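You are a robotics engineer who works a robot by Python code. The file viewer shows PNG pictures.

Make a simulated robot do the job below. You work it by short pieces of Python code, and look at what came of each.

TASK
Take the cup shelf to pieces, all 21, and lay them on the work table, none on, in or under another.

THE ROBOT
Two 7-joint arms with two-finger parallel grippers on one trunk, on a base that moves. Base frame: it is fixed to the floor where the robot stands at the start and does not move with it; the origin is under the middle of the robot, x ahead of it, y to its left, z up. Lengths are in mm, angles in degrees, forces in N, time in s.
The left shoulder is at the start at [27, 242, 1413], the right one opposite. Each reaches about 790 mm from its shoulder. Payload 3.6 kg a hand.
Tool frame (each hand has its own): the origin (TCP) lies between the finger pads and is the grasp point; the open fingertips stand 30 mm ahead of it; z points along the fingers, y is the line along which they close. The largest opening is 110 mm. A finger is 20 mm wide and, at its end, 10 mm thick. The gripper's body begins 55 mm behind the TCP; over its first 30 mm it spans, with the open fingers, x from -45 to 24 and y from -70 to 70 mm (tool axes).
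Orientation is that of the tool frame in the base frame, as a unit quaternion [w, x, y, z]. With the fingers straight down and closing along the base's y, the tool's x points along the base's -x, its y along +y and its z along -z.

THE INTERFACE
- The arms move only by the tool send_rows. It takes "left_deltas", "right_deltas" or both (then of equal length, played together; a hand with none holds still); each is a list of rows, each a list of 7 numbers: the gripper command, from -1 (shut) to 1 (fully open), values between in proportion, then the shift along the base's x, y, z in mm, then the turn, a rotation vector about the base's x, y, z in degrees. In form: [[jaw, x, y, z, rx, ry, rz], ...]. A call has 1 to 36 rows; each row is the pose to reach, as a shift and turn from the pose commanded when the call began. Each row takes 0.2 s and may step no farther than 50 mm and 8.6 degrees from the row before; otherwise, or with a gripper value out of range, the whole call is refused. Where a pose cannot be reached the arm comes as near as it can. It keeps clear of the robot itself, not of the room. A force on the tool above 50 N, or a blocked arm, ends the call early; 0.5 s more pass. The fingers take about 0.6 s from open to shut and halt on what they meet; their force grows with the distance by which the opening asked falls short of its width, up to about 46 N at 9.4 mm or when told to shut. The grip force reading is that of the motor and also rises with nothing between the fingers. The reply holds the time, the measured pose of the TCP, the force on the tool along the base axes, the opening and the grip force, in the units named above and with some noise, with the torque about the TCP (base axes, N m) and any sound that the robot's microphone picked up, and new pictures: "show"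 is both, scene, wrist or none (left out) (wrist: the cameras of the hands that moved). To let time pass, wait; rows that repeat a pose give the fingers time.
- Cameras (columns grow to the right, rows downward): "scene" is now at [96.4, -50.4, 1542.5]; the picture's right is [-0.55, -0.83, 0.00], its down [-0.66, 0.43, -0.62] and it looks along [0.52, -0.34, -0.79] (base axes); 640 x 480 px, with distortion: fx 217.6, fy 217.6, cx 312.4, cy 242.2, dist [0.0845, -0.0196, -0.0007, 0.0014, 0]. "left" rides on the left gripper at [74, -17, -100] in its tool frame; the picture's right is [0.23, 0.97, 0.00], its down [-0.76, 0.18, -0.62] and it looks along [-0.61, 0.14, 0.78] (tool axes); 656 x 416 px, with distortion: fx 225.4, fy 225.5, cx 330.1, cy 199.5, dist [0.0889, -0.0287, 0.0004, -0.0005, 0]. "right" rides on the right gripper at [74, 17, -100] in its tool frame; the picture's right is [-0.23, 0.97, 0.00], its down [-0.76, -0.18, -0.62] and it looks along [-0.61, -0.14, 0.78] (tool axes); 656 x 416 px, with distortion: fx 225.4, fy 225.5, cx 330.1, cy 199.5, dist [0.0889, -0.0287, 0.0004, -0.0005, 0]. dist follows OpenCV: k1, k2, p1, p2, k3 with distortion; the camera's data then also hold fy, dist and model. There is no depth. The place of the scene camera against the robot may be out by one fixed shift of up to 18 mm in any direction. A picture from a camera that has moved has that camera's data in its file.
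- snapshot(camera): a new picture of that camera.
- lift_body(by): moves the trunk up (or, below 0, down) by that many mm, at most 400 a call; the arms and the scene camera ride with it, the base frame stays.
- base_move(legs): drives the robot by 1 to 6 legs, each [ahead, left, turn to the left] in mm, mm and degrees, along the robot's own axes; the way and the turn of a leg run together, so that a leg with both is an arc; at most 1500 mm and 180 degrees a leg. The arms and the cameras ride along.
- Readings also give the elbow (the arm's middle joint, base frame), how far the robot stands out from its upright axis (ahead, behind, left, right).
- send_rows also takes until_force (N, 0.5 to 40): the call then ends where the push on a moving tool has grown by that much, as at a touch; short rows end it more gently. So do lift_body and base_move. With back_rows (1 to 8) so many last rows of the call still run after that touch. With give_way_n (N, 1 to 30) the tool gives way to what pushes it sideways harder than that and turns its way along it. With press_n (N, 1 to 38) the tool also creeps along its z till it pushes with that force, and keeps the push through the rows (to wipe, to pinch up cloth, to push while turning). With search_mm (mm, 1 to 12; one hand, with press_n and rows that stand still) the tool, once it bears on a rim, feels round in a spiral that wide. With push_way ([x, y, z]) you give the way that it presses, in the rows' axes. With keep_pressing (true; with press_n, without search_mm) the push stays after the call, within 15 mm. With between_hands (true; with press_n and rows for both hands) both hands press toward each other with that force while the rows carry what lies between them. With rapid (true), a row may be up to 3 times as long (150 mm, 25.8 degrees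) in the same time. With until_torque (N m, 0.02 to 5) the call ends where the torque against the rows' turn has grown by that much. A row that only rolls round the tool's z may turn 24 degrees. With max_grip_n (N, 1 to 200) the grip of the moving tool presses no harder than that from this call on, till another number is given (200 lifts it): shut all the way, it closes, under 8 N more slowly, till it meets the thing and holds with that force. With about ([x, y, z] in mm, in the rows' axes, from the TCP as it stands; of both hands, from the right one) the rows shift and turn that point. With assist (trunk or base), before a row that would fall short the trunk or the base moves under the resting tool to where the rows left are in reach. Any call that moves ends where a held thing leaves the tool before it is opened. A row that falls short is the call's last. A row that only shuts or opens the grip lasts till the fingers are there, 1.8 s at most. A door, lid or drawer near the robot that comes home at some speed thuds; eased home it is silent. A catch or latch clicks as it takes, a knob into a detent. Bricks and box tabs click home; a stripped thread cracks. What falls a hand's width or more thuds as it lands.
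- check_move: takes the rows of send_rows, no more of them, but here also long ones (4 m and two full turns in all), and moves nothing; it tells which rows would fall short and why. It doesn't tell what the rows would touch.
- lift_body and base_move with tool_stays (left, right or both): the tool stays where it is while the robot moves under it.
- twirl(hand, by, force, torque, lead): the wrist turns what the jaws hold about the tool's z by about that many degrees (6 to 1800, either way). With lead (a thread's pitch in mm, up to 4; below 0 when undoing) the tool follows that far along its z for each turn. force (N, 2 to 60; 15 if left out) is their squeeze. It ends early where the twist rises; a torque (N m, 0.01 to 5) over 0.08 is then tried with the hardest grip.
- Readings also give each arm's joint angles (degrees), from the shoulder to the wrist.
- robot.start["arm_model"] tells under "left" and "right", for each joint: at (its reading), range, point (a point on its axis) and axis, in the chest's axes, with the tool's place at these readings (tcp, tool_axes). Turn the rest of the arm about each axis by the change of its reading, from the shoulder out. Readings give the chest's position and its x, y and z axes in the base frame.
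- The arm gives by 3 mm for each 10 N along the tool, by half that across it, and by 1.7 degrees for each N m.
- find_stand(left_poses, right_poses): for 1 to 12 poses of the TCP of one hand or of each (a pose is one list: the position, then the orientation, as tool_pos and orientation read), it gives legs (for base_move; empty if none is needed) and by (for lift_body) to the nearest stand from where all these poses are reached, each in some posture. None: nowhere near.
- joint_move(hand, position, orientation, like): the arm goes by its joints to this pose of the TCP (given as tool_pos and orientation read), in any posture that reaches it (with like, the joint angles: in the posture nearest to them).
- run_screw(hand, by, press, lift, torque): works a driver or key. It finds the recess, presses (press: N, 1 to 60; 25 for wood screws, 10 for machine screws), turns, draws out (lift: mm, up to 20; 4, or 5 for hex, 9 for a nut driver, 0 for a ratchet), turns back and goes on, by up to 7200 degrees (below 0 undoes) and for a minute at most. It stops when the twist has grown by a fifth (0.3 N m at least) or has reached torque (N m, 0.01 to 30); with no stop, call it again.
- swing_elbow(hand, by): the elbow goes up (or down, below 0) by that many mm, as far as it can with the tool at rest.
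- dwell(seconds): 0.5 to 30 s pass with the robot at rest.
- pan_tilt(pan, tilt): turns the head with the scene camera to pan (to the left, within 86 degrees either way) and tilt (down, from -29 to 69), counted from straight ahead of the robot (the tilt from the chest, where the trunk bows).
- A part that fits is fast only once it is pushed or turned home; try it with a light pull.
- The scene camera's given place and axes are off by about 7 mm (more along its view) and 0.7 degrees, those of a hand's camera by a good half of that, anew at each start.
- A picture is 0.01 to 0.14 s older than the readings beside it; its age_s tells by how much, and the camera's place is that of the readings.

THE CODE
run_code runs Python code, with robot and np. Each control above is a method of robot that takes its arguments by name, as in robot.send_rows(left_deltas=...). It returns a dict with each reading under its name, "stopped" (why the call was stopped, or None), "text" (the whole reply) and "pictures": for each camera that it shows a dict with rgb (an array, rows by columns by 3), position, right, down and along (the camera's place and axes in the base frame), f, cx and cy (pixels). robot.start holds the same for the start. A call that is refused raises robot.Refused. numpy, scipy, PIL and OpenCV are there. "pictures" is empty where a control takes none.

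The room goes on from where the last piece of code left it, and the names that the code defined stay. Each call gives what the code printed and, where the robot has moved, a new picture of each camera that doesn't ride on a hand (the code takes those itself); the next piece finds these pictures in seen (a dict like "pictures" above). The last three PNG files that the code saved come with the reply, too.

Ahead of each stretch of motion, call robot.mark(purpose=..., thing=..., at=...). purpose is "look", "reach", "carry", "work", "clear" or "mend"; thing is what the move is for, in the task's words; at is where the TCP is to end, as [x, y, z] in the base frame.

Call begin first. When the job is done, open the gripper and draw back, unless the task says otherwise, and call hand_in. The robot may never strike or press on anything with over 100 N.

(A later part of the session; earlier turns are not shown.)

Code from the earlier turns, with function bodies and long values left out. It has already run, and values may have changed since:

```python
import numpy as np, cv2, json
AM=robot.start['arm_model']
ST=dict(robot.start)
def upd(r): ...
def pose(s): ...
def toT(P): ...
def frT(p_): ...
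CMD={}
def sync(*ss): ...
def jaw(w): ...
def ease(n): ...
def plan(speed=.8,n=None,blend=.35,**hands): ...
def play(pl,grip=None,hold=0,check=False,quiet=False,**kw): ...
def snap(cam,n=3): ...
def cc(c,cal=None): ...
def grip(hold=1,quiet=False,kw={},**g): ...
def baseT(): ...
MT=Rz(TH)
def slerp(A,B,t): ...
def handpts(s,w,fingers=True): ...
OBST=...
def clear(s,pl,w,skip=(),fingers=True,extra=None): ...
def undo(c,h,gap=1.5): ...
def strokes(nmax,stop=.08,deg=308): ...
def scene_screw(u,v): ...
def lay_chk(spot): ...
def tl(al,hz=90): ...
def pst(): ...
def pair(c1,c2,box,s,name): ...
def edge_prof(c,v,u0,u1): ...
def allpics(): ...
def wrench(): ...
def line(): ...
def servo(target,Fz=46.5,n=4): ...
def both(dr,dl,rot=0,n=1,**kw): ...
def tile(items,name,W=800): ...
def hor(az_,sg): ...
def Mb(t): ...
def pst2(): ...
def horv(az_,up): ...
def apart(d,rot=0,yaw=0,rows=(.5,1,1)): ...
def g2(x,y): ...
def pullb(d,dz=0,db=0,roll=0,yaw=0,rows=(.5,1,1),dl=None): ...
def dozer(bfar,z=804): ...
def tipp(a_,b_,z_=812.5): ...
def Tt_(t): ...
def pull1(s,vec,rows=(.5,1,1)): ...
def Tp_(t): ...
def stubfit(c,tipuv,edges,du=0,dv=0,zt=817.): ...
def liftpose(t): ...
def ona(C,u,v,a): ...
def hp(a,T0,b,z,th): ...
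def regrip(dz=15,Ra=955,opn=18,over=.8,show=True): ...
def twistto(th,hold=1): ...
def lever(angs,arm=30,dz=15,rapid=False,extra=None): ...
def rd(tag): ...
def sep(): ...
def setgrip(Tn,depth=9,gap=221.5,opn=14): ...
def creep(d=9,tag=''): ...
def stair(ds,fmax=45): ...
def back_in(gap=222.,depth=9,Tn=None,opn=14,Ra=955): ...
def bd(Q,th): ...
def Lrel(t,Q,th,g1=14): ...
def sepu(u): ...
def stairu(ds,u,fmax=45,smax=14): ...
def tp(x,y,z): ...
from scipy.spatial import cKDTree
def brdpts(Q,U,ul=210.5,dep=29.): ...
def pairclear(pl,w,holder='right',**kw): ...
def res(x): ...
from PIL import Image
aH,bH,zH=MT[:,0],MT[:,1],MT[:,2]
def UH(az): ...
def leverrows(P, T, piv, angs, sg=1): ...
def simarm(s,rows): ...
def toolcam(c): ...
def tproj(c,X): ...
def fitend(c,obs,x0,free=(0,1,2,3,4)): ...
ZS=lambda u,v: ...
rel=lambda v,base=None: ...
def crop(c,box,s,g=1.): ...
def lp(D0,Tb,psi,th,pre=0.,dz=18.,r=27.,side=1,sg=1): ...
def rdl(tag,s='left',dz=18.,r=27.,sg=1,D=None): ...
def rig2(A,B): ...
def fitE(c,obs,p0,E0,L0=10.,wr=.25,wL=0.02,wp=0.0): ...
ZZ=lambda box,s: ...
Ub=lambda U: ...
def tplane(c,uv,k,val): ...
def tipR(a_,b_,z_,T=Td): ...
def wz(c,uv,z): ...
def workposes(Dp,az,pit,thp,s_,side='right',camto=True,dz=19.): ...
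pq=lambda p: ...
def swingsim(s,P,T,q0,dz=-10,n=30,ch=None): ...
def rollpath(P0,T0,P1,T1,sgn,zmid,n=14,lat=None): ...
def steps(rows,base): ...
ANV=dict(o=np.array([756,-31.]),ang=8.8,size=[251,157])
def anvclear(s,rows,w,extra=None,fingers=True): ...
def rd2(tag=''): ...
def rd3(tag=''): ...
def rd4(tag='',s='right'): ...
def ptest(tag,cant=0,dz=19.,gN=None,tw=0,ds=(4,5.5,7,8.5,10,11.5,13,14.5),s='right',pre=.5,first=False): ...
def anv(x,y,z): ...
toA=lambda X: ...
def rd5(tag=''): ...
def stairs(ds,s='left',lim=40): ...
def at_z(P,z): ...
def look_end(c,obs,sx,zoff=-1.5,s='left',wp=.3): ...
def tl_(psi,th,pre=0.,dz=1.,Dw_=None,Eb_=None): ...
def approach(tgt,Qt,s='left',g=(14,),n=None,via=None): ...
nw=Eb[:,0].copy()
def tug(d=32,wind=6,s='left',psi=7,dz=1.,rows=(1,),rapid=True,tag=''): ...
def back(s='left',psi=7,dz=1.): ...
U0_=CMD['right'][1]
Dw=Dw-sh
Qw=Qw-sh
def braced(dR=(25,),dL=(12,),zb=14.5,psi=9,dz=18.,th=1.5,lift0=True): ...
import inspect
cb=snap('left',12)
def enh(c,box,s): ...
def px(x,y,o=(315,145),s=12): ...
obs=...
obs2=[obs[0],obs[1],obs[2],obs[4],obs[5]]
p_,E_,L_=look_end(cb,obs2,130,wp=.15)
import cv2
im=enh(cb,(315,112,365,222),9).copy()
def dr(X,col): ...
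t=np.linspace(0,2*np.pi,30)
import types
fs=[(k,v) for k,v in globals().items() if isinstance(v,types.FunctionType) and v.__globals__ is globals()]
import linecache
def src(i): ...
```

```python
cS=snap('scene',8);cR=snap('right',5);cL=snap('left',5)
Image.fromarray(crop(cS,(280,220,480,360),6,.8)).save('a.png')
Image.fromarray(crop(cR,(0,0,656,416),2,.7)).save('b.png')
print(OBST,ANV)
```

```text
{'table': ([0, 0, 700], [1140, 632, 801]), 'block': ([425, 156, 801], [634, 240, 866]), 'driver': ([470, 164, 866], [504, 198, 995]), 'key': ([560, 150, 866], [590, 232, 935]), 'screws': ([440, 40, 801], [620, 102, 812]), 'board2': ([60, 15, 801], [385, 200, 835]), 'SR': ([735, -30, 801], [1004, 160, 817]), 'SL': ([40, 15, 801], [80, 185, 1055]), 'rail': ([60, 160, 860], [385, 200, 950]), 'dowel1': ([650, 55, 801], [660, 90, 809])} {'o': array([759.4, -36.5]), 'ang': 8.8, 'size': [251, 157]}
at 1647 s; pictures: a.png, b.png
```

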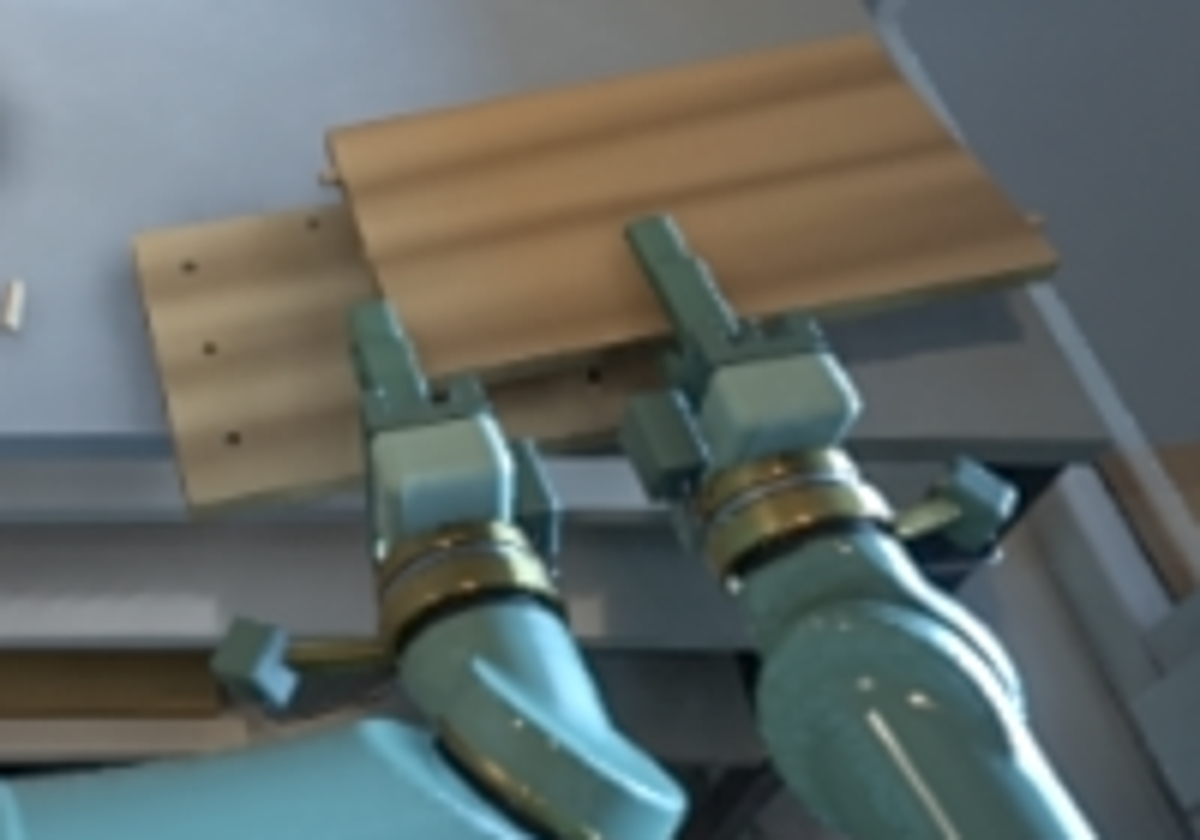

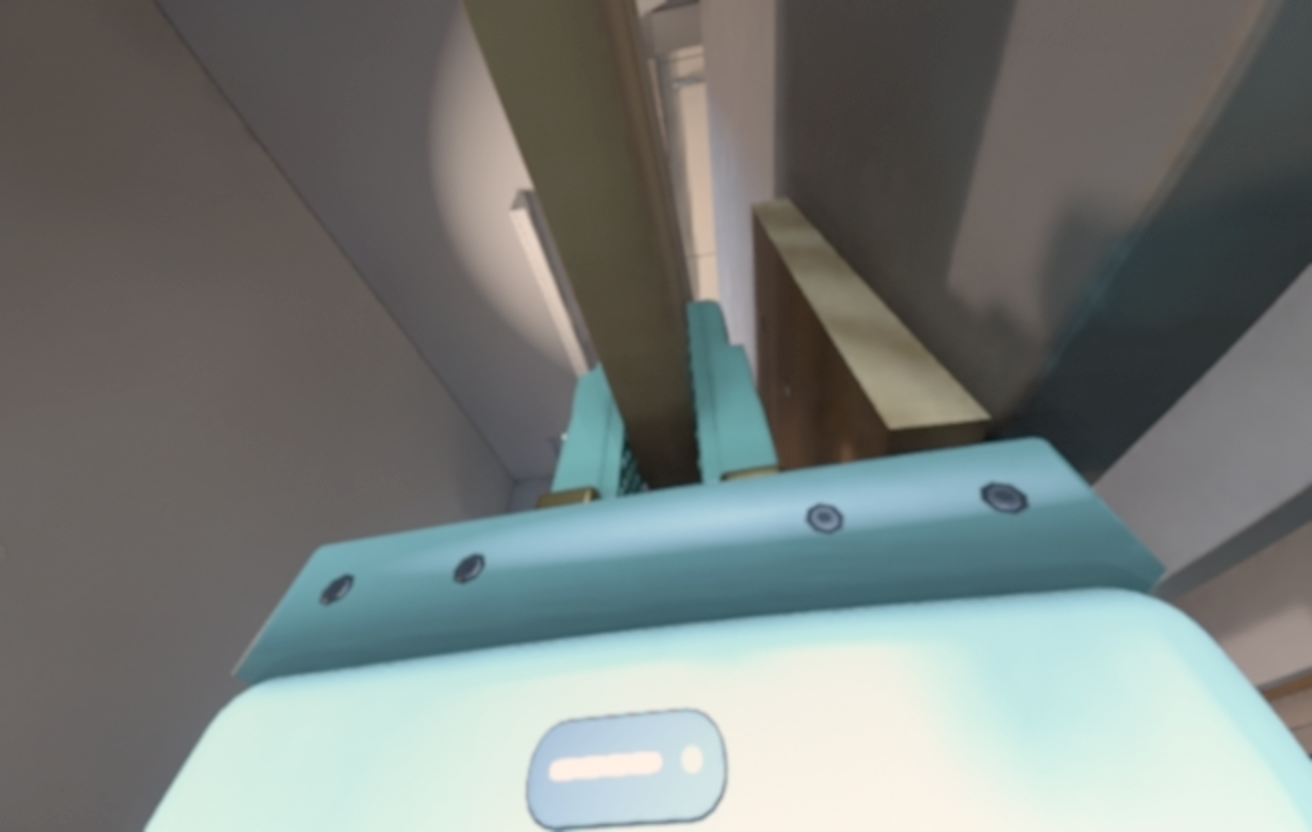

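```python
Zs=ZZ((280,220),6)
for nm,p,z in[('FL',(190,507),817),('BL',(133,238),817),('back',(345,201),817),('front',(360,472),817),('frontR',(610,428),817),('tabL',(50,437),801),('tabR',(1000,437),801),('tabC',(1112,439),801)]:
    print(nm,(wz(cS,Zs(*p),z)+[6.5,6,0]).round(1))
Z2=ZZ((0,0),2)
for nm,p,z in[('FRtop',(890,429),817),('FRbot',(988,419),801),('FLtop',(753,207),817),('FLbot',(787,199),801)]:
    print('R',nm,wz(cR,Z2(*p),z).round(1))
# shelf fronts: scene rays vs left camera rays (edges parallel to a)
def bz(c,uv):
    C=cc(c);o=toT(C['position']);X=wz(c,uv,600.);return o[1:],(X-o)[1:]
def meet(A,B):
    t=np.linalg.solve(np.stack([A[1],-B[1]],1),B[0]-A[0]);return A[0]+A[1]*t[0]
def sc(p):
    o,d=bz(cS,Zs(*p));return o+[6,0],d
print('top edge lower',[ (lambda o,d:(o+d*(2-o[0])/d[0]).round())(*sc(p)) for p in[(100,458),(100,508),(100,524),(100,638),(100,650)]])
print('left cam',[ (lambda o,d:(o+d*(2-o[0])/d[0]).round())(*bz(cL,Z2(*p))) for p in[(412,350),(440,350),(178,300),(150,350),(60,300)]])
print(meet(sc((100,508)),bz(cL,Z2(200,350))),meet(sc((100,524)),bz(cL,Z2(158,350))))
pst2();print(ST['left_joint angles'],ST['right_joint angles'],ST['stands out'],baseT(),toT(ST['right_elbow']).round(),toT(ST['left_elbow']).round())
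print(AM['left']['range'],AM['right']['range'])
```

```text
FL [747.4 -43.7 817. ]
BL [716.3 111.8 817. ]
back [831.2 138.8 817. ]
front [824.9 -25.8 817. ]
frontR [943.2  -1.4 817. ]
tabL [680.    1.3 801. ]
tabR [1128.7    7.4  801. ]
tabC [1178.7    7.6  801. ]
R FRtop [993.8   4.7 817. ]
R FRbot [992.8   5.3 801. ]
R FLtop [964.8 146.2 817. ]
R FLbot [961.6 154.1 801. ]
top edge lower [array([  2., 781.]), array([  2., 732.]), array([  2., 715.]), array([  2., 576.]), array([  2., 560.])]
left cam [array([  2., 780.]), array([  2., 787.]), array([  2., 716.]), array([  2., 705.]), array([  2., 682.])]
[ 16.94 703.98] [ 12.11 695.6 ]
L [835.9   2.2 850.9] cmd [837.3   1.6 849.8] dR [-0.2  0.1 -0.2] F [-1.1  0.7 -1. ] M [0.02 0.05 0.04] w 13.5
R [970.5  45.8 857.1] cmd [969.2  43.5 857. ] dR [-0.2  0.4  0.3] F [ 2.4 -0.3 -4.2] M [-0.4   0.23  0.04] w 15.9
[42.2, -12.3, -85.0, 58.2, -17.8, -97.4, 47.4] [6.2, 13.9, -13.5, 89.7, 53.1, 6.6, -137.0] [587.0, 327.0, 305.0, 373.0] [np.float64(744.6738199589872), np.float64(-508.5049772300069), np.float64(89.80167052198873)] [1056. -423.  910.] [ 602. -270.  970.]
[[-66.0, 170.0], [-23.0, 147.0], [-147.0, 147.0], [2.0, 144.0], [-164.0, 164.0], [-164.0, 164.0], [-172.0, 172.0]] [[-66.0, 170.0], [-23.0, 147.0], [-147.0, 147.0], [2.0, 144.0], [-164.0, 164.0], [-164.0, 164.0], [-172.0, 172.0]]
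at 1647 s; pictures: none, as the robot has not moved
```

```python
ANV['o']=np.array([748.,-44.5]);ANV['ang']=11.4
ea=MT@np.array([np.cos(np.radians(11.4)),np.sin(np.radians(11.4)),0]);eb=np.cross(zH,ea)
OBST['table']=([0,2,500],[1180,632,801]);OBST['wall']=([1270,-900,0],[1400,900,2000])
def vpose(Dt,al=18.,sig=3.,pit=8.,dz=-6.,sx=130.,side='left',bp=0.,zoff=-1.5):
    """board hanging in front of the table; Dt: dowel foot (table coords); side: the pulling hand"""
    sg=1 if side=='left' else -1;a_,s_=np.radians(al),np.radians(sig)
    n=MT@np.array([-sg*np.cos(a_)*np.cos(s_),np.cos(a_)*np.sin(s_),np.sin(a_)]);h=MT@np.array([sg*np.sin(s_),np.cos(s_),0])
    dn=np.cross(n,h);dn*=-np.sign(dn[2])
    zt=h*np.cos(np.radians(pit))+dn*np.sin(np.radians(pit));T=np.stack([n,np.cross(zt,n),zt],1)
    zu=dn*np.cos(np.radians(bp))-h*np.sin(np.radians(bp));U=np.stack([-n,np.cross(zu,-n),zu],1)
    D=frT(Dt);return (D+n*10-dz*zt,T),(D-n*sx-zoff*zu,U),n
print('foot in holder cmd frame',(U0_.T@(Dw-Qw)).round(1))
pP,pH,nv=vpose([905,-27,848])
P,T=CMD['left'];Q,U=CMD['right']
Pp=pP[0]+nv*16
n=16;f=ease(n)[0]
def sm(x): x=np.clip(x,0,1);return x*x*(3-2*x)
Qm_=frT([1005,-62,945])
pr=plan(right=[(frT([985,10,905]),slerp(U,pH[1],.15)),(Qm_,slerp(U,pH[1],.7)),(pH[0]+zH*45-bH*18,pH[1]),pH],n=n)['right']
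pL=plan(left=[(P+nw*34,T),(frT([800,-45,890]),slerp(T,pP[1],.5)),(Pp+nv*40,pP[1]),(Pp,pP[1])],n=n)['left']
pl={'left':pL,'right':pr}
BRd=brdpts(np.zeros(3),np.eye(3),ul=130,dep=28)
print(steps(pr,(Q,U)),steps(pL,(P,T)),play(pl,check=True))
print('anvil',anvclear('right',pr,16,BRd),anvclear('left',pL,24))
print(clear('right',pr,16,extra=BRd,skip=('SR',)),clear('left',pL,24,skip=('SR',)))
print(pairclear(pl,24,ul=130,dep=28))
for q,e,el in simarm('right',pr)[::3]: print(q.round(),np.round(e,1),el.round())
for q,e,el in simarm('left',pL)[::5]: print(q.round(),np.round(e,1),el.round())
print(toT(pH[0]).round(),toT(pP[0]).round())
```

```text
foot in holder cmd frame [-127.5   -0.8   -3.5]
(29, np.float64(7.8)) (16, np.float64(3.1)) every row is in reach
anvil [16, 29, 43, 44, 35, 26, 19, 14, 8, 2, 1, 1, 14, 11, 5, 3] [2, 2, 0, 5, 15, 25, 34, 38, 36, 31, 26, 21, 15, 11, 8, 7]
{'table': (-15, 9)} {'table': (16, 2)}
[(2, 40), (5, 48), (14, 59), (27, 57), (34, 41), (38, 26), (39, 13), (32, 2), (21, -8), (16, -26), (13, -55), (13, -87), (14, -117), (10, -145), (11, -165), (11, -171)]
[   5.   11.  -10.   92.   53.    2. -138.] 0.0 [1044. -430.  906.]
[   1.   -7.   10.  116.   41.  -50. -108.] 0.0 [ 958. -451.  902.]
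[  9.  -9.  15. 126.  47. -99. -78.] 0.0 [ 947. -408.  906.]
[  26.  -19.   27.  124.   65. -154.  -52.] 0.0 [ 899. -326.  938.]
[  39.  -21.   42.  100.   52. -163.  -53.] 0.0 [ 893. -271.  972.]
[  34.  -12.   33.   86.   50. -144.  -57.] 0.0 [ 942. -284.  949.]
[ 42. -12. -85.  58. -18. -98.  48.] 0.0 [ 600. -271.  970.]
[  40.   -1.  -86.   79.  -16. -104.   38.] 0.0 [ 542. -272.  955.]
[  45.   -4.  -92.   76.  -13. -102.   26.] 0.0 [ 555. -255.  969.]
[ 46. -15. -95.  58. -14. -96.  27.] 0.0 [ 613. -262.  983.]
[1028.  -33.  806.] [896. -21. 850.]
at 1647 s; pictures: scene
```

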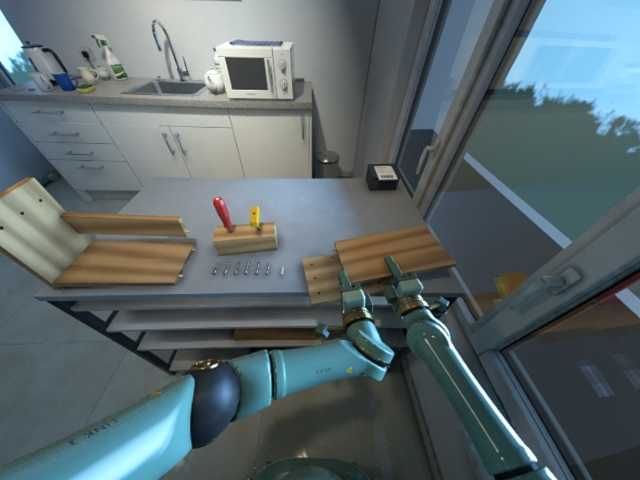

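```python
pP,pH,nv=vpose([905,-28,850],sx=127.5,zoff=-3.)
Pp=pP[0]+nv*16
n=18
pr=plan(right=[(frT([985,-10,895]),slerp(U,pH[1],.08)),(frT([1005,-95,915]),slerp(U,pH[1],.45)),(frT([1022,-95,860]),slerp(U,pH[1],.88)),(pH[0]+zH*10-bH*20,pH[1]),pH],n=n)['right']
pL=plan(left=[(P+nw*30+zH*8,T),(frT([785,-30,895]),slerp(T,pP[1],.5)),(Pp+nv*45+zH*4,pP[1]),(Pp,pP[1])],n=n)['left']
pl={'left':pL,'right':pr}
print(steps(pr,(Q,U)),steps(pL,(P,T)),play(pl,check=True))
print('anvil',anvclear('right',pr,16,BRd),anvclear('left',pL,20))
print(clear('right',pr,16,extra=BRd,skip=('SR',)),clear('left',pL,20,skip=('SR',)))
print([x[0] for x in pairclear(pl,20,ul=130,dep=28)])
def handsclear(pl,wl=20,wr=16):
    HL=handpts('left',wl);HR=handpts('right',wr)
    return [round(float(cKDTree(HR@U_.T+Q_).query(HL@T_.T+P_)[0].min())) for (P_,T_),(Q_,U_) in zip(pl['left'],pl['right'])]
print(handsclear(pl))
for q,e,el in simarm('right',pr)[1::2]: print(q.round(),np.round(e,1),el.round())
# loaded and pulled-through poses
pP2,pH2,_=vpose([905,-28,835],sx=127.5,zoff=-3.)
for d in(0,30): rr=[(pH2[0]-nv*d,pH2[1])];print(d,anvclear('right',rr,16,BRd),clear('right',rr,16,extra=BRd,skip=('SR',)),clear('right',rr,16,fingers=False,skip=('SR',)),anvclear('right',rr,16,fingers=False))
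```

```text
(30, np.float64(6.9)) (15, np.float64(2.8)) every row is in reach
anvil [16, 28, 42, 46, 38, 28, 19, 7, 2, 5, 9, 18, 31, 42, 34, 21, 7, 3] [5, 6, 8, 13, 21, 30, 38, 43, 45, 43, 39, 35, 30, 25, 19, 15, 12, 11]
{'table': (-15, 8)} {'table': (21, 0)}
[1, 2, 3, 5, 5, 10, 17, 23, 24, 21, 15, 11, 6, 2, 3, 12, 9, 7]
[44, 48, 66, 89, 100, 110, 119, 126, 129, 128, 123, 117, 110, 100, 85, 76, 71, 70]
[   1.    8.   -5.   97.   52.   -5. -136.] 0.0 [1030. -449.  903.]
[  -6.   -2.    7.  115.   46.  -32. -121.] 0.0 [ 979. -489.  903.]
[  -7.   -6.   12.  126.   43.  -60. -102.] 0.0 [ 959. -496.  906.]
[ -5.  -6.  14. 134.  48. -86. -83.] 0.0 [ 965. -485.  904.]
[   1.   -3.   16.  132.   57. -110.  -67.] 0.0 [ 979. -454.  901.]
[   8.   -1.   16.  125.   68. -131.  -51.] 0.0 [ 989. -415.  902.]
[  14.    3.   15.  115.   83. -149.  -32.] 0.0 [1010. -381.  908.]
[  24.    4.   13.   94.   80. -148.  -33.] 0.0 [1019. -330.  924.]
[  27.    5.   11.   87.   74. -140.  -39.] 0.0 [1024. -315.  931.]
0 [4] {'table': (12, 0)} {'table': (37, 0)} [44]
30 [12] {'table': (13, 0)} {'table': (27, 0)} [50]
at 1647 s; pictures: scene
```

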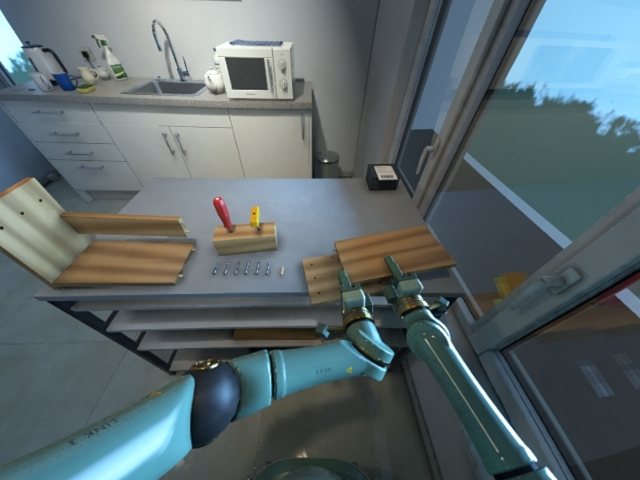

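```python
def Uof(phi,al,az=90.):
    h=MT@np.array([np.cos(np.radians(az)),np.sin(np.radians(az)),0]);e=np.cross(h,zH)
    x=e*np.cos(np.radians(al))-zH*np.sin(np.radians(al));dn=-zH*np.cos(np.radians(al))-e*np.sin(np.radians(al))
    z=h*np.cos(np.radians(phi))+dn*np.sin(np.radians(phi));return np.stack([x,np.cross(z,x),z],1)
n=19
pr=plan(right=[(frT([985,20,905]),Uof(12,-3,97)),(frT([1005,-35,955]),Uof(45,0,92)),(frT([1018,-72,930]),Uof(76,5,88)),(frT([1026,-58,860]),Uof(88,15,87)),pH],n=n)['right']
pL=plan(left=[(P+nw*32+zH*8,T),(frT([775,-35,895]),slerp(T,pP[1],.5)),(Pp+nv*75-bH*15-zH*5,pP[1]),(Pp+nv*30,pP[1]),(Pp,pP[1])],n=n)['left']
pl={'left':pL,'right':pr}
print(steps(pr,(Q,U)),steps(pL,(P,T)),play(pl,check=True))
print('anvil',anvclear('right',pr,16,BRd),anvclear('left',pL,20))
print(clear('right',pr,16,extra=BRd,skip=('SR',)),clear('left',pL,20,skip=('SR',)))
print([x[0] for x in pairclear(pl,20,ul=130,dep=28)],handsclear(pl))
for q,e,el in simarm('right',pr)[1::2]: print(q.round(),np.round(e,1),el.round())
```

```text
(31, np.float64(6.8)) (17, np.float64(3.0)) every row is in reach
anvil [14, 22, 38, 45, 43, 41, 40, 38, 31, 21, 9, 5, 2, 12, 18, 16, 9, 4, 3] [5, 6, 8, 12, 21, 31, 39, 44, 45, 42, 37, 33, 29, 25, 22, 18, 14, 12, 11]
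{'table': (10, 11)} {'table': (21, 0)}
[2, 3, 18, 23, 30, 40, 52, 60, 61, 53, 45, 38, 28, 15, 12, 13, 8, 11, 7] [44, 48, 62, 85, 104, 114, 126, 135, 140, 138, 134, 131, 125, 112, 100, 91, 77, 71, 70]
[   3.    5.   -3.   96.   50.   -9. -135.] 0.0 [1013. -440.  901.]
[   2.  -10.   11.  112.   37.  -41. -118.] 0.0 [ 939. -444.  904.]
[   6.  -18.   15.  123.   31.  -70. -102.] 0.0 [ 901. -424.  913.]
[ 13. -22.  18. 129.  30. -99. -90.] 0.0 [ 878. -387.  927.]
[  20.  -22.   20.  129.   34. -125.  -75.] 0.0 [ 878. -352.  936.]
[  26.  -22.   23.  125.   43. -148.  -60.] 0.0 [ 880. -324.  946.]
[  31.  -22.   29.  117.   52. -163.  -49.] 4.3 [ 882. -304.  955.]
[  35.  -19.   37.   99.   53. -160.  -51.] 0.0 [ 904. -283.  960.]
[  33.  -12.   32.   88.   52. -147.  -55.] 0.0 [ 939. -287.  948.]
at 1647 s; pictures: scene
```

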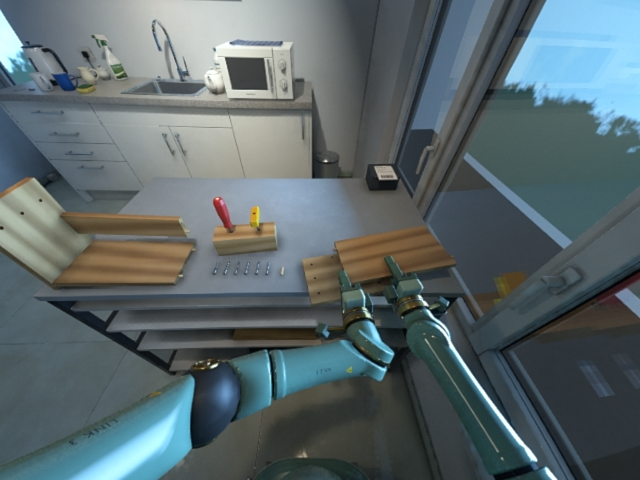

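```python
pP,pH,nv=vpose([905,-33,850],sx=127.5,zoff=-3.);Pp=pP[0]+nv*16
n=19
pr=plan(right=[(frT([985,20,905]),Uof(12,-3,97)),(frT([1008,-42,958]),Uof(45,0,92)),(frT([1024,-88,930]),Uof(74,5,88)),(frT([1030,-72,860]),Uof(87,15,87)),pH],n=n)['right']
pL=plan(left=[(P+nw*32+zH*8,T),(frT([775,-35,895]),slerp(T,pP[1],.5)),(Pp+nv*80-bH*15-zH*5,pP[1]),(Pp+nv*32,pP[1]),(Pp,pP[1])],n=n)['left']
pl={'left':pL,'right':pr}
t=play(pl,check=True);ac=anvclear('right',pr,16,BRd);pc=[x[0] for x in pairclear(pl,20,ul=130,dep=28)];cl_=clear('right',pr,16,extra=BRd,skip=('SR',))
print(steps(pr,(Q,U)),t,ac,pc,cl_)
if 'short' not in t and min(ac)>=6 and min(pc[2:])>=6:
    robot.mark(purpose='reach',thing='dowel in the upper board',at=Pp.round().tolist())
    r=play(pl,grip={'left':[jaw(14),jaw(16),jaw(20)]},hold=1);pst2()
    print(ST['left_joint angles'],ST['right_joint angles'],ST['stands out'],toT(ST['right_elbow']).round())
    cL=snap('left',6);cR=snap('right',4)
    Image.fromarray(crop(cL,(200,90,440,270),5,.7)).save('a.png');Image.fromarray(crop(cR,(0,0,656,416),2,.7)).save('b.png')
```

```text
(31, np.float64(6.7)) every row is in reach [14, 22, 38, 45, 44, 43, 42, 41, 34, 23, 13, 10, 17, 25, 31, 26, 16, 10, 8] [2, 3, 18, 23, 30, 41, 53, 61, 60, 53, 47, 40, 30, 15, 5, 13, 10, 11, 7] {'table': (11, 0)}
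at 1647 s; pictures: scene
```

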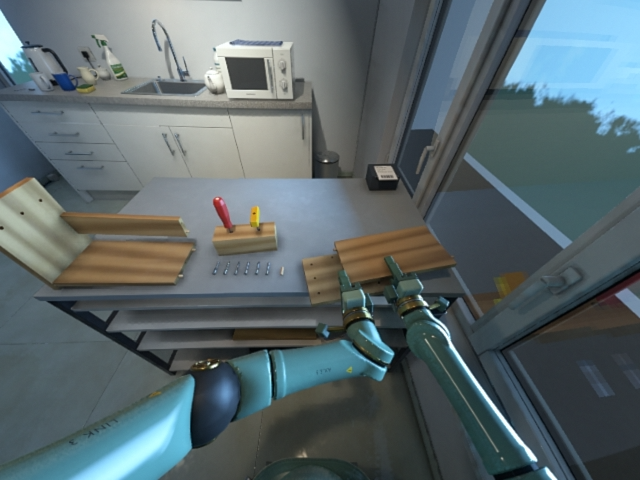

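```python
pL=plan(left=[(P+nw*32+zH*8,T),(frT([775,-35,895]),slerp(T,pP[1],.5)),(Pp+nv*80-bH*25-zH*5,pP[1]),(Pp+nv*32-bH*6,pP[1]),(Pp,pP[1])],n=21)['left']
pl={'left':pL,'right':pr+[pr[-1]]*2}
t=play(pl,check=True);pc=[x[0] for x in pairclear(pl,20,ul=130,dep=28)]
print(t,pc,anvclear('left',pL,20))
if 'short' not in t and min(pc[2:])>=6:
    robot.mark(purpose='reach',thing='dowel in the upper board',at=Pp.round().tolist())
    r=play(pl,grip={'left':[jaw(14),jaw(16),jaw(20)]});pst2()
    print(ST['left_joint angles'],ST['right_joint angles'],ST['stands out'],toT(ST['right_elbow']).round())
    cL=snap('left',6);cR=snap('right',4)
    Image.fromarray(crop(cL,(200,90,440,270),5,.7)).save('a.png');Image.fromarray(crop(cR,(0,0,656,416),2,.7)).save('b.png')
```

```text
every row is in reach [2, 3, 14, 21, 28, 39, 50, 58, 62, 60, 55, 50, 45, 39, 32, 29, 30, 22, 13, 8, 7] [5, 6, 7, 10, 17, 26, 34, 41, 45, 45, 42, 38, 34, 31, 28, 24, 20, 17, 14, 12, 12]
t=1653.6 stopped=None
L p=[1197.1, -978.3, 857.2] F=[-0.5, -0.4, 1.3] M=[-0.02, -0.03, -0.01] w=19.5 g=0.0 q=[45, -14, -94, 60, -15, -97, 26]
R p=[1333.8, -1030.5, 805.8] F=[-0.4, 0.2, -4.8] M=[0.0, 0.04, -0.01] w=15.9 g=45.8 q=[26, 25, -11, 88, 86, -121, -34]
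left joints allow a turn about the tool's z of: [220.0, -50.0]
right joints allow a turn about the tool's z of: [240.0, -130.0]
stops so far: 4, the hardest at 78 N
L [878.  -24.  857.2] cmd [880.4 -25.8 857.2] dR [-0.3 -0.3  0. ] F [-0.4 -0.5  1.3] M [-0.01 -0.03 -0.01] w 19.5
R [1023.7  -38.   805.8] cmd [1025.2  -39.3  807.7] dR [ 0.1 -0.  -0.1] F [-0.4  0.1 -4.8] M [-0.01  0.04 -0.01] w 15.9
[44.8, -14.1, -94.0, 59.8, -14.6, -96.9, 25.5] [26.0, 24.9, -11.2, 87.7, 86.5, -120.6, -33.5] [529.0, 327.0, 306.0, 435.0] [1115. -326.  954.]
at 1654 s; pictures: scene, a.png, b.png
```

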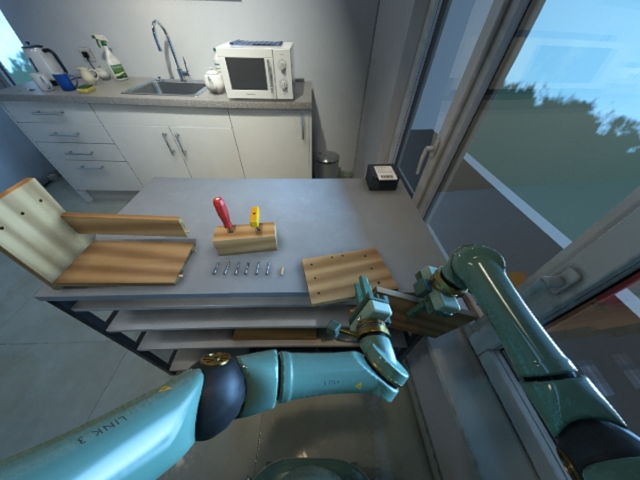

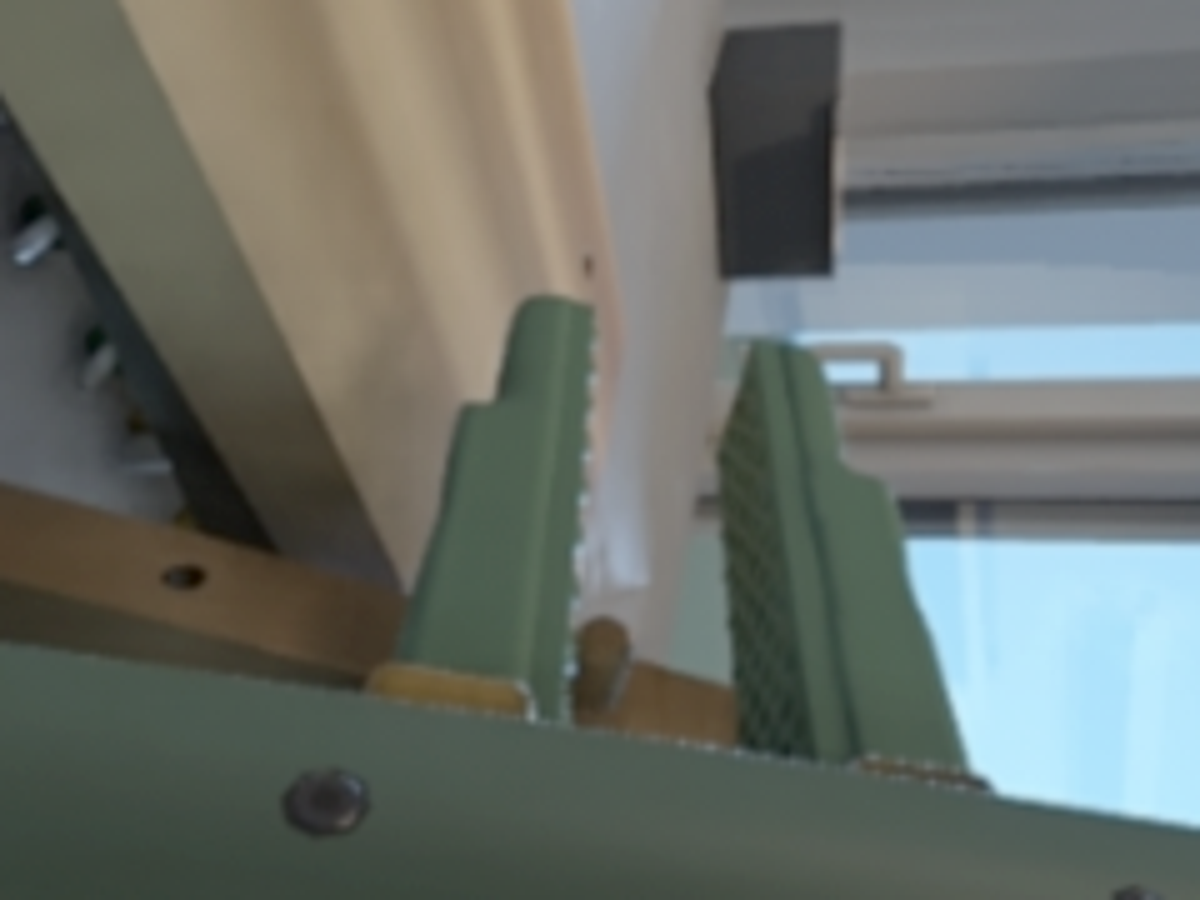

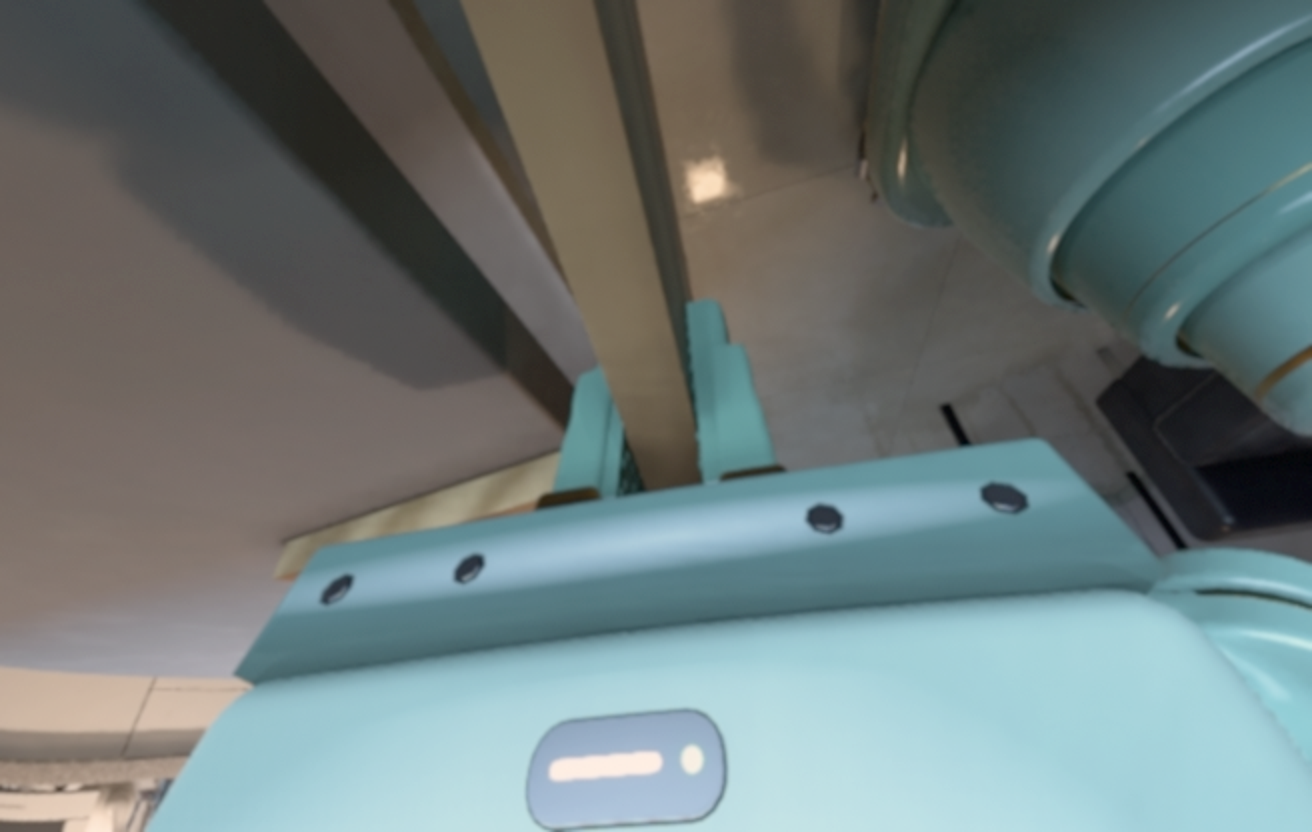

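```python
Image.fromarray(crop(cL,(170,170,370,250),7,.55)).save('a.png')
Pm,Tm=cL['tool'];Qm,Um=pose('right')
pk=Tm.T@(Qm+Um@np.array([-130,0,-1.5])-Pm);E0=Tm.T@(Um@np.diag([-1.,-1,1]));print(pk.round(1),E0.round(2))
for x in([0,0,0],[11,0,0],[0,0,51],[0,0,102],[10,0,102],[0,8,0],[0,-8,0],[0,8,51],[0,-8,51]): print(x,((tproj(cL,np.array([pk+E0@np.array(x,float)]))[0]+.5-[170,170])*7).round())
```

```text
[-24.9  -3.3  -5.7] [[ 1.   -0.    0.01]
 [ 0.01  0.15 -0.99]
 [ 0.    0.99  0.15]]
[0, 0, 0] [1024.  414.]
[11, 0, 0] [1048.  325.]
[0, 0, 51] [454. 264.]
[0, 0, 102] [-161.  105.]
[10, 0, 102] [-195.    5.]
[0, 8, 0] [1041.  353.]
[0, -8, 0] [1006.  480.]
[0, 8, 51] [497. 208.]
[0, -8, 51] [407. 324.]
at 1654 s; pictures: a.png
```

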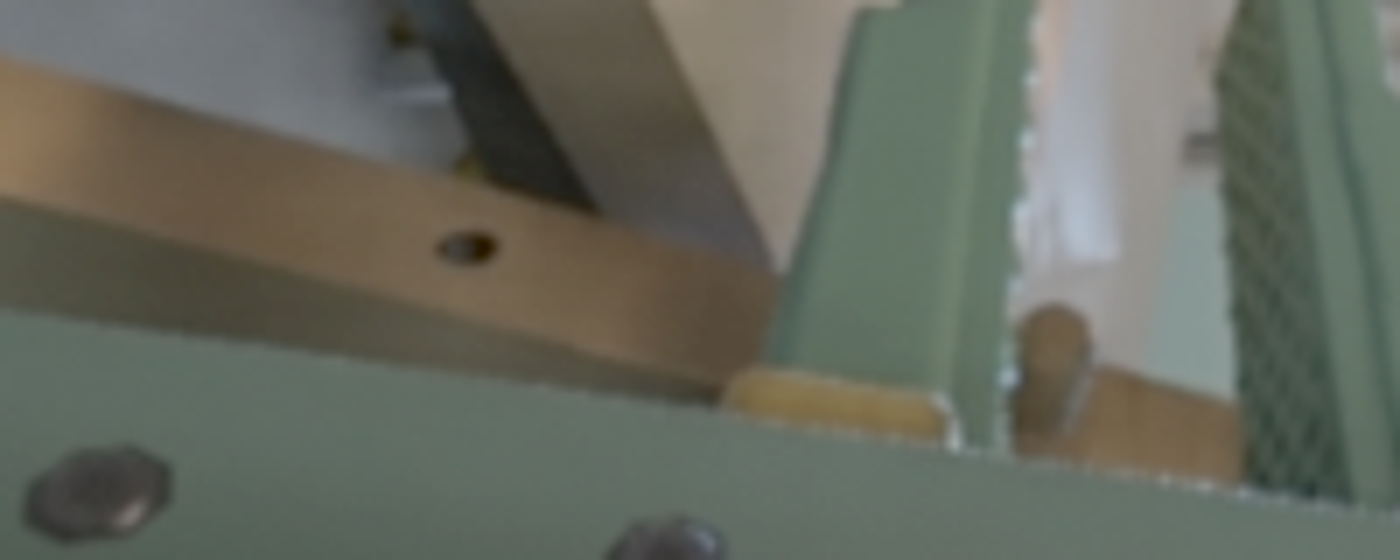

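```python
Z7=ZZ((170,170),7)
obs=[(('tip',0,0,0),Z7(1056,330)),([0,0,0],Z7(1036,410)),([0,0,51],Z7(467,246)),([0,8,-5],Z7(1100,362))]
p_,E_,L_=fitE(cL,obs,pk,E0,L0=11,wL=1.,wp=.4,wr=.4)
print([wz(cL,Z7(*q),817).round(1).tolist() for q in[(650,0),(778,272)]],[wz(cL,Z7(*q),801).round(1).tolist() for q in[(470,0),(600,212)]])
print('foot',toT(Pm+Tm@p_).round(1),'hole back edge',toT(Pm+Tm@(p_+E_@[0,8,35])).round(1))
print('tip corner',toT(Pm+Tm@np.array([-26,-13-3,30])).round(1))
```

```text
p [-24.6  -2.6  -5.4] rot [-0.7  0.9  0.9] L 10.5 res [ 0.2 -0.4 -0.5 -0.  -0.   0.2  0.2  0.3]
[[866.6, -17.0, 817.0], [903.9, -10.1, 817.0]] [[866.5, -17.2, 801.0], [895.1, -11.4, 801.0]]
foot [900.6 -30.9 848.1] hole back edge [889.6 -21.9 815.1]
tip corner [898.1   2.3 830.1]
at 1654 s; pictures: none, as the robot has not moved
```

```python
BIAS={s:np.array(ST[s+'_force']) for s in('left','right')}
def rd6(tag='',s='left'):
    o='right' if s=='left' else 'left';T_=CMD[s][1];n_=T_[:,0];c_=T_[:,1]*np.sign(T_[2,1]);B=np.stack([n_,c_,T_[:,2]],1)
    Fp=np.array(ST[s+'_force']);Fh=np.array(ST[o+'_force'])
    print(tag,'t',ST['clock'],'|P| %.1f |H| %.1f'%(np.linalg.norm(Fp),np.linalg.norm(Fh)),'P(n,c,t)',((Fp-BIAS[s])@B).round(1),'Ptab',(Fp@MT).round(1),'H(n,c,t)',((Fh-BIAS[o])@B).round(1),'MH',(np.array(ST[o+'_torque'])@B).round(2),'MP',(np.array(ST[s+'_torque'])@B).round(2),'p',toT(pose(s)[0]).round(1),'sep %.1f'%((pose(s)[0]-pose(o)[0])@n_),'w',ST[s+'_gripper_width'],ST[o+'_gripper_width'])
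P,T=CMD['left'];Q,U=CMD['right']
sh=bH*5-zH*4
Pz=P+T@np.array([p_[0]+10,p_[1],p_[2]+7.5])+sh;Qz=Q+sh   # zero-gap pinch pose
f=[.15,.5,.85,1]
robot.mark(purpose='reach',thing='dowel in the upper board',at=Pz.round().tolist())
lat=(Pz-P)-nv*((Pz-P)@nv)
r=play({'left':[(P+lat*min(1,t*2)+nv*((Pz-P)@nv-1.5)*t,T) for t in f],'right':[(Q+(Qz+nv*1.-Q)*t,U) for t in f]},grip={'left':[jaw(18),jaw(15),jaw(13),jaw(12)]},quiet=True);rd6('in')
r=grip(left=-1,quiet=True);rd6('shut');c1=snap('left',4)
Image.fromarray(crop(c1,(240,130,380,240),8,.6)).save('a.png')
```

```text
in t 1656.0 |P| 4.3 |H| 8.4 P(n,c,t) [ 3.5 -1.8  0.4] Ptab [-4.2 -0.1  0.6] H(n,c,t) [-5.6 -0.3  0.7] MH [-0.01 -0.01 -0.05] MP [-0.02 -0.05  0.11] p [893.6 -18.5 846.2] sep 139.8 w 12.4 15.9
shut t 1656.6 |P| 5.7 |H| 9.0 P(n,c,t) [ 4.9 -1.2  1.4] Ptab [-5.4  1.   1.5] H(n,c,t) [-6.4  0.   1.2] MH [-0.03  0.01 -0.03] MP [-0.   -0.05  0.05] p [893.6 -18.2 846.5] sep 139.6 w 6.3 15.9
at 1657 s; pictures: scene, a.png
```

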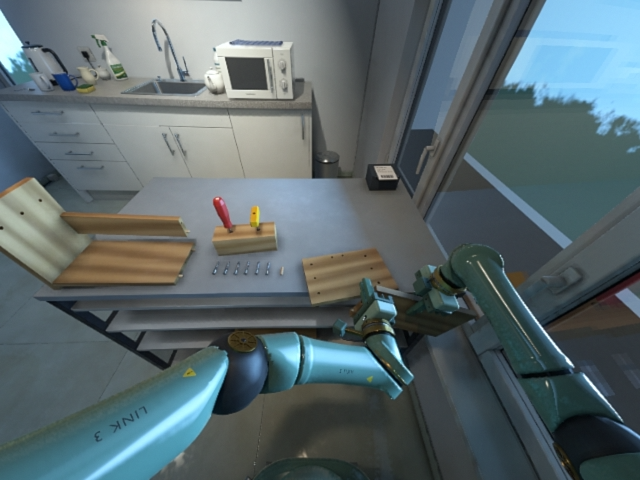

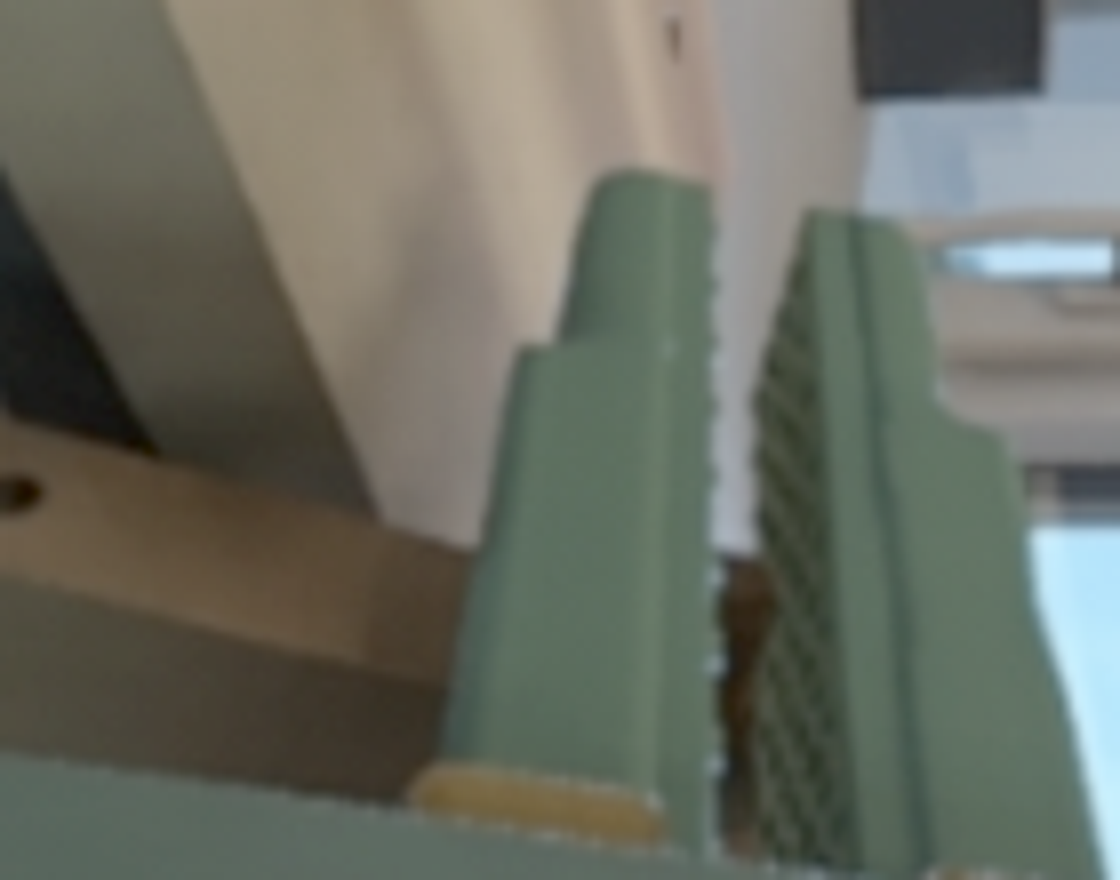

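```python
P,T=CMD['left'];Q,U=CMD['right'];P1,Q1=P.copy(),Q.copy()
robot.mark(purpose='work',thing='dowel in the upper board',at=(P-zH*11).round().tolist())
r=play({'left':[(P-zH*d+nv*e,T) for d,e in[(4,0),(9,0),(14,.5),(20,1.5)]],'right':[(Q-zH*d,U) for d in(4,8.5,10.5,10.5)]},quiet=True);print(r['stopped']);rd6('down')
c1=snap('left',4)
Image.fromarray(crop(c1,(240,130,380,240),8,.6)).save('a.png')
```

```text
None
down t 1657.1 |P| 4.7 |H| 7.0 P(n,c,t) [ 3.6 -2.4 -0.4] Ptab [-4.6 -1.1  0.2] H(n,c,t) [-5.3  2.1  0.9] MH [-0.   -0.15  0.33] MP [-0.   -0.08  0.02] p [892.8 -17.  844.5] sep 140.3 w 6.1 15.9
at 1657 s; pictures: scene, a.png
```

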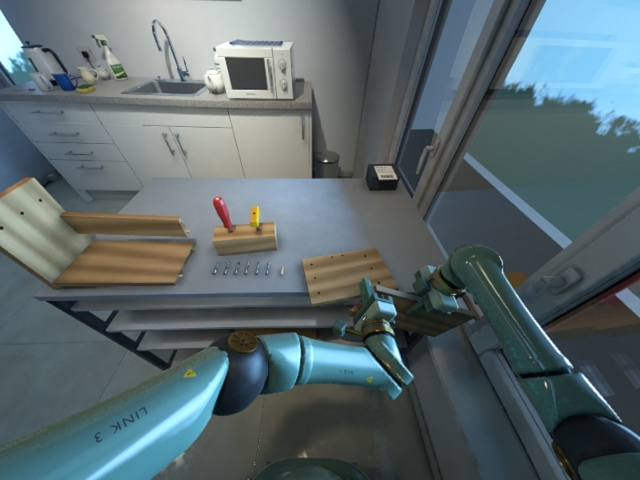

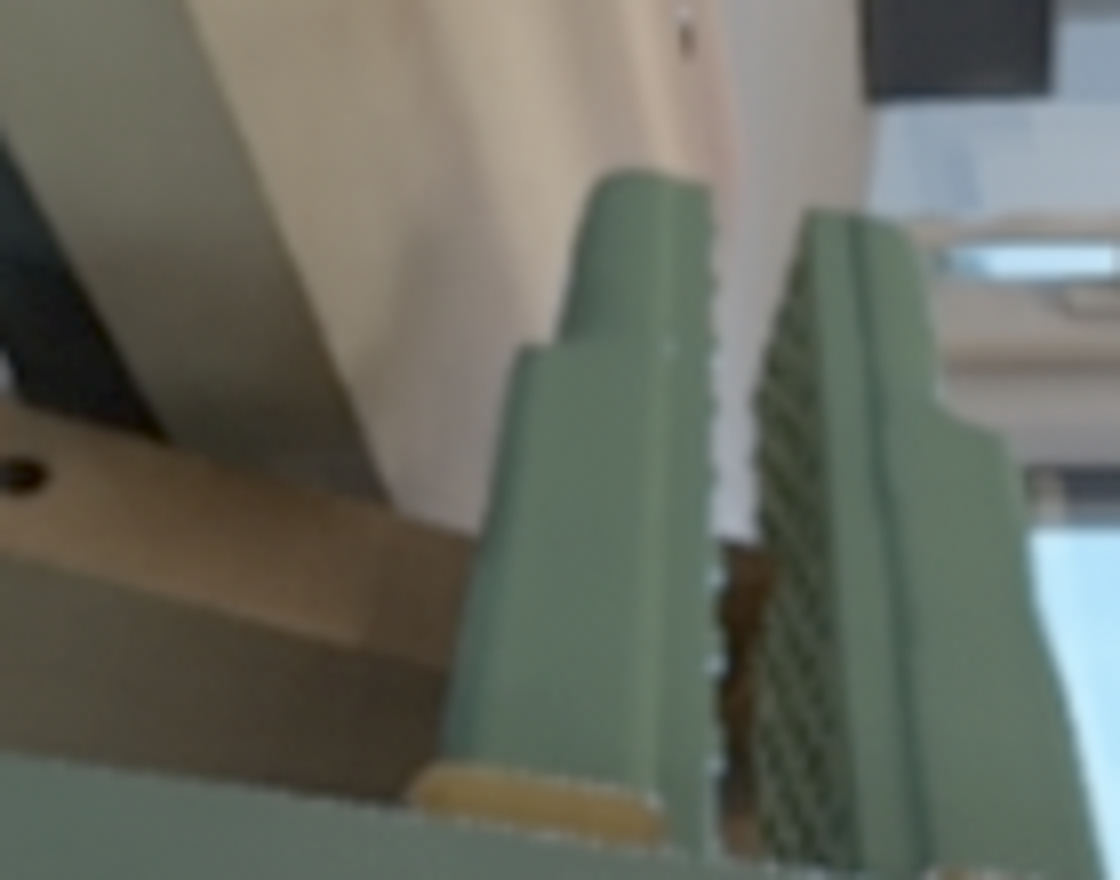

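```python
print(r['text']);pst2()
```

```text
clock: 1657.1
left_tool_pos: [1213.2, -975.5, 844.5]
left_orientation: [-0.017, 0.221, 0.72, 0.658]
left_force: [-4.7, 0.2, 0.2]
left_torque: [-0.02, 0.02, -0.08]
left_gripper_width: 6.1
left_grasp_force: 46.3
left_joint angles: [53.7, -21.2, -111.9, 49.6, 5.0, -100.1, 38.2]
left_elbow: [909.3, -1133.2, 1014.4]
left hand out of reach, approached as far as the arm can: row 1 (row 1: the arm would meet the robot's body; short by 3.0 mm and 0.0 degrees)
right_tool_pos: [1337.1, -1024.2, 799.7]
right_orientation: [-0.026, 0.974, -0.161, -0.157]
right_force: [5.3, -0.5, -4.6]
right_torque: [0.04, 0.31, -0.19]
right_gripper_width: 15.9
right_grasp_force: 46.3
right_joint angles: [26.8, 24.3, -11.0, 85.3, 85.5, -119.2, -35.5]
right_elbow: [1341.2, -1327.7, 953.6]
left joints allow a turn about the tool's z of: [210.0, 0.0]
right joints allow a turn about the tool's z of: [210.0, -130.0]
trunk travel left (down, up): [-329.0, 434.0]
robot x, y, heading: [940.0, -1410.0, 74.4]
stands out: [535.0, 327.0, 310.0, 432.0]
chest position: [953.5, -1368.2, 1215.3]
chest axes: [[0.2668, 0.9557, -0.124], [-0.9632, 0.2689, 0.0004], [0.0338, 0.1193, 0.9923]]
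head pan, tilt: [-0.1, 45.0]
stops so far: 4, the hardest at 78 N
L [892.8 -17.  844.5] cmd [893.4 -19.7 826. ] dR [-0.1  0.4  0.3] F [-4.6 -1.1  0.2] M [-0.02  0.01 -0.08] w 6.1
R [1025.2  -31.1  799.7] cmd [1024.2  -34.2  793.6] dR [ 0.   0.3 -0.4] F [ 5.2  0.9 -4.6] M [-0.04  0.31 -0.19] w 15.9
at 1657 s; pictures: none, as the robot has not moved
```

```python
robot.mark(purpose='mend',thing='dowel in the upper board',at=list(map(float,pose('left')[0])))
r=upd(robot.base_move(legs=[[25,-62,0]],tool_stays='both'));print(r['stopped']);sync();rd6('moved');pst2()
print(ST['left_joint angles'],ST['right_joint angles'],ST['stands out'],baseT(),toT(ST['right_elbow']).round())
P,T=CMD['left'];Q,U=CMD['right']
print(play({'left':[(P-zH*d+nv*e,T) for d,e in[(4,0),(14,0),(30,10)]],'right':[(Q-zH*d-nv*e,U) for d,e in[(4,0),(10,0),(10,45)]]},check=True))
c1=snap('left',4)
Image.fromarray(crop(c1,(240,130,380,240),8,.6)).save('a.png')
```

```text
None
moved t 1659.1 |P| 6.8 |H| 8.1 P(n,c,t) [ 5.7 -3.1 -0.6] Ptab [-6.7 -1.2  0.3] H(n,c,t) [-6.7  2.5 -0.3] MH [-0.    0.01  0.38] MP [ 0.01 -0.1   0.02] p [892.9 -19.2 844.5] sep 139.7 w 6.1 15.9
L [892.9 -19.2 844.5] cmd [892.9 -19.2 844.5] dR [0. 0. 0.] F [-6.7 -1.2  0.3] M [-0.04  0.01 -0.09] w 6.1
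R [1024.6  -32.4  799.5] cmd [1024.6  -32.4  799.5] dR [0. 0. 0.] F [ 6.7 -0.2 -4.5] M [ 0.01  0.38 -0.04] w 15.9
[52.4, -6.2, -108.6, 72.6, 3.2, -111.1, 38.9] [22.8, 20.5, -15.2, 94.2, 82.5, -120.0, -26.7] [510.0, 325.0, 300.0, 412.0] [np.float64(806.3182119732179), np.float64(-486.02790150392894), np.float64(89.87251532568284)] [1152. -316.  936.]
every row is in reach
at 1659 s; pictures: scene, a.png
```

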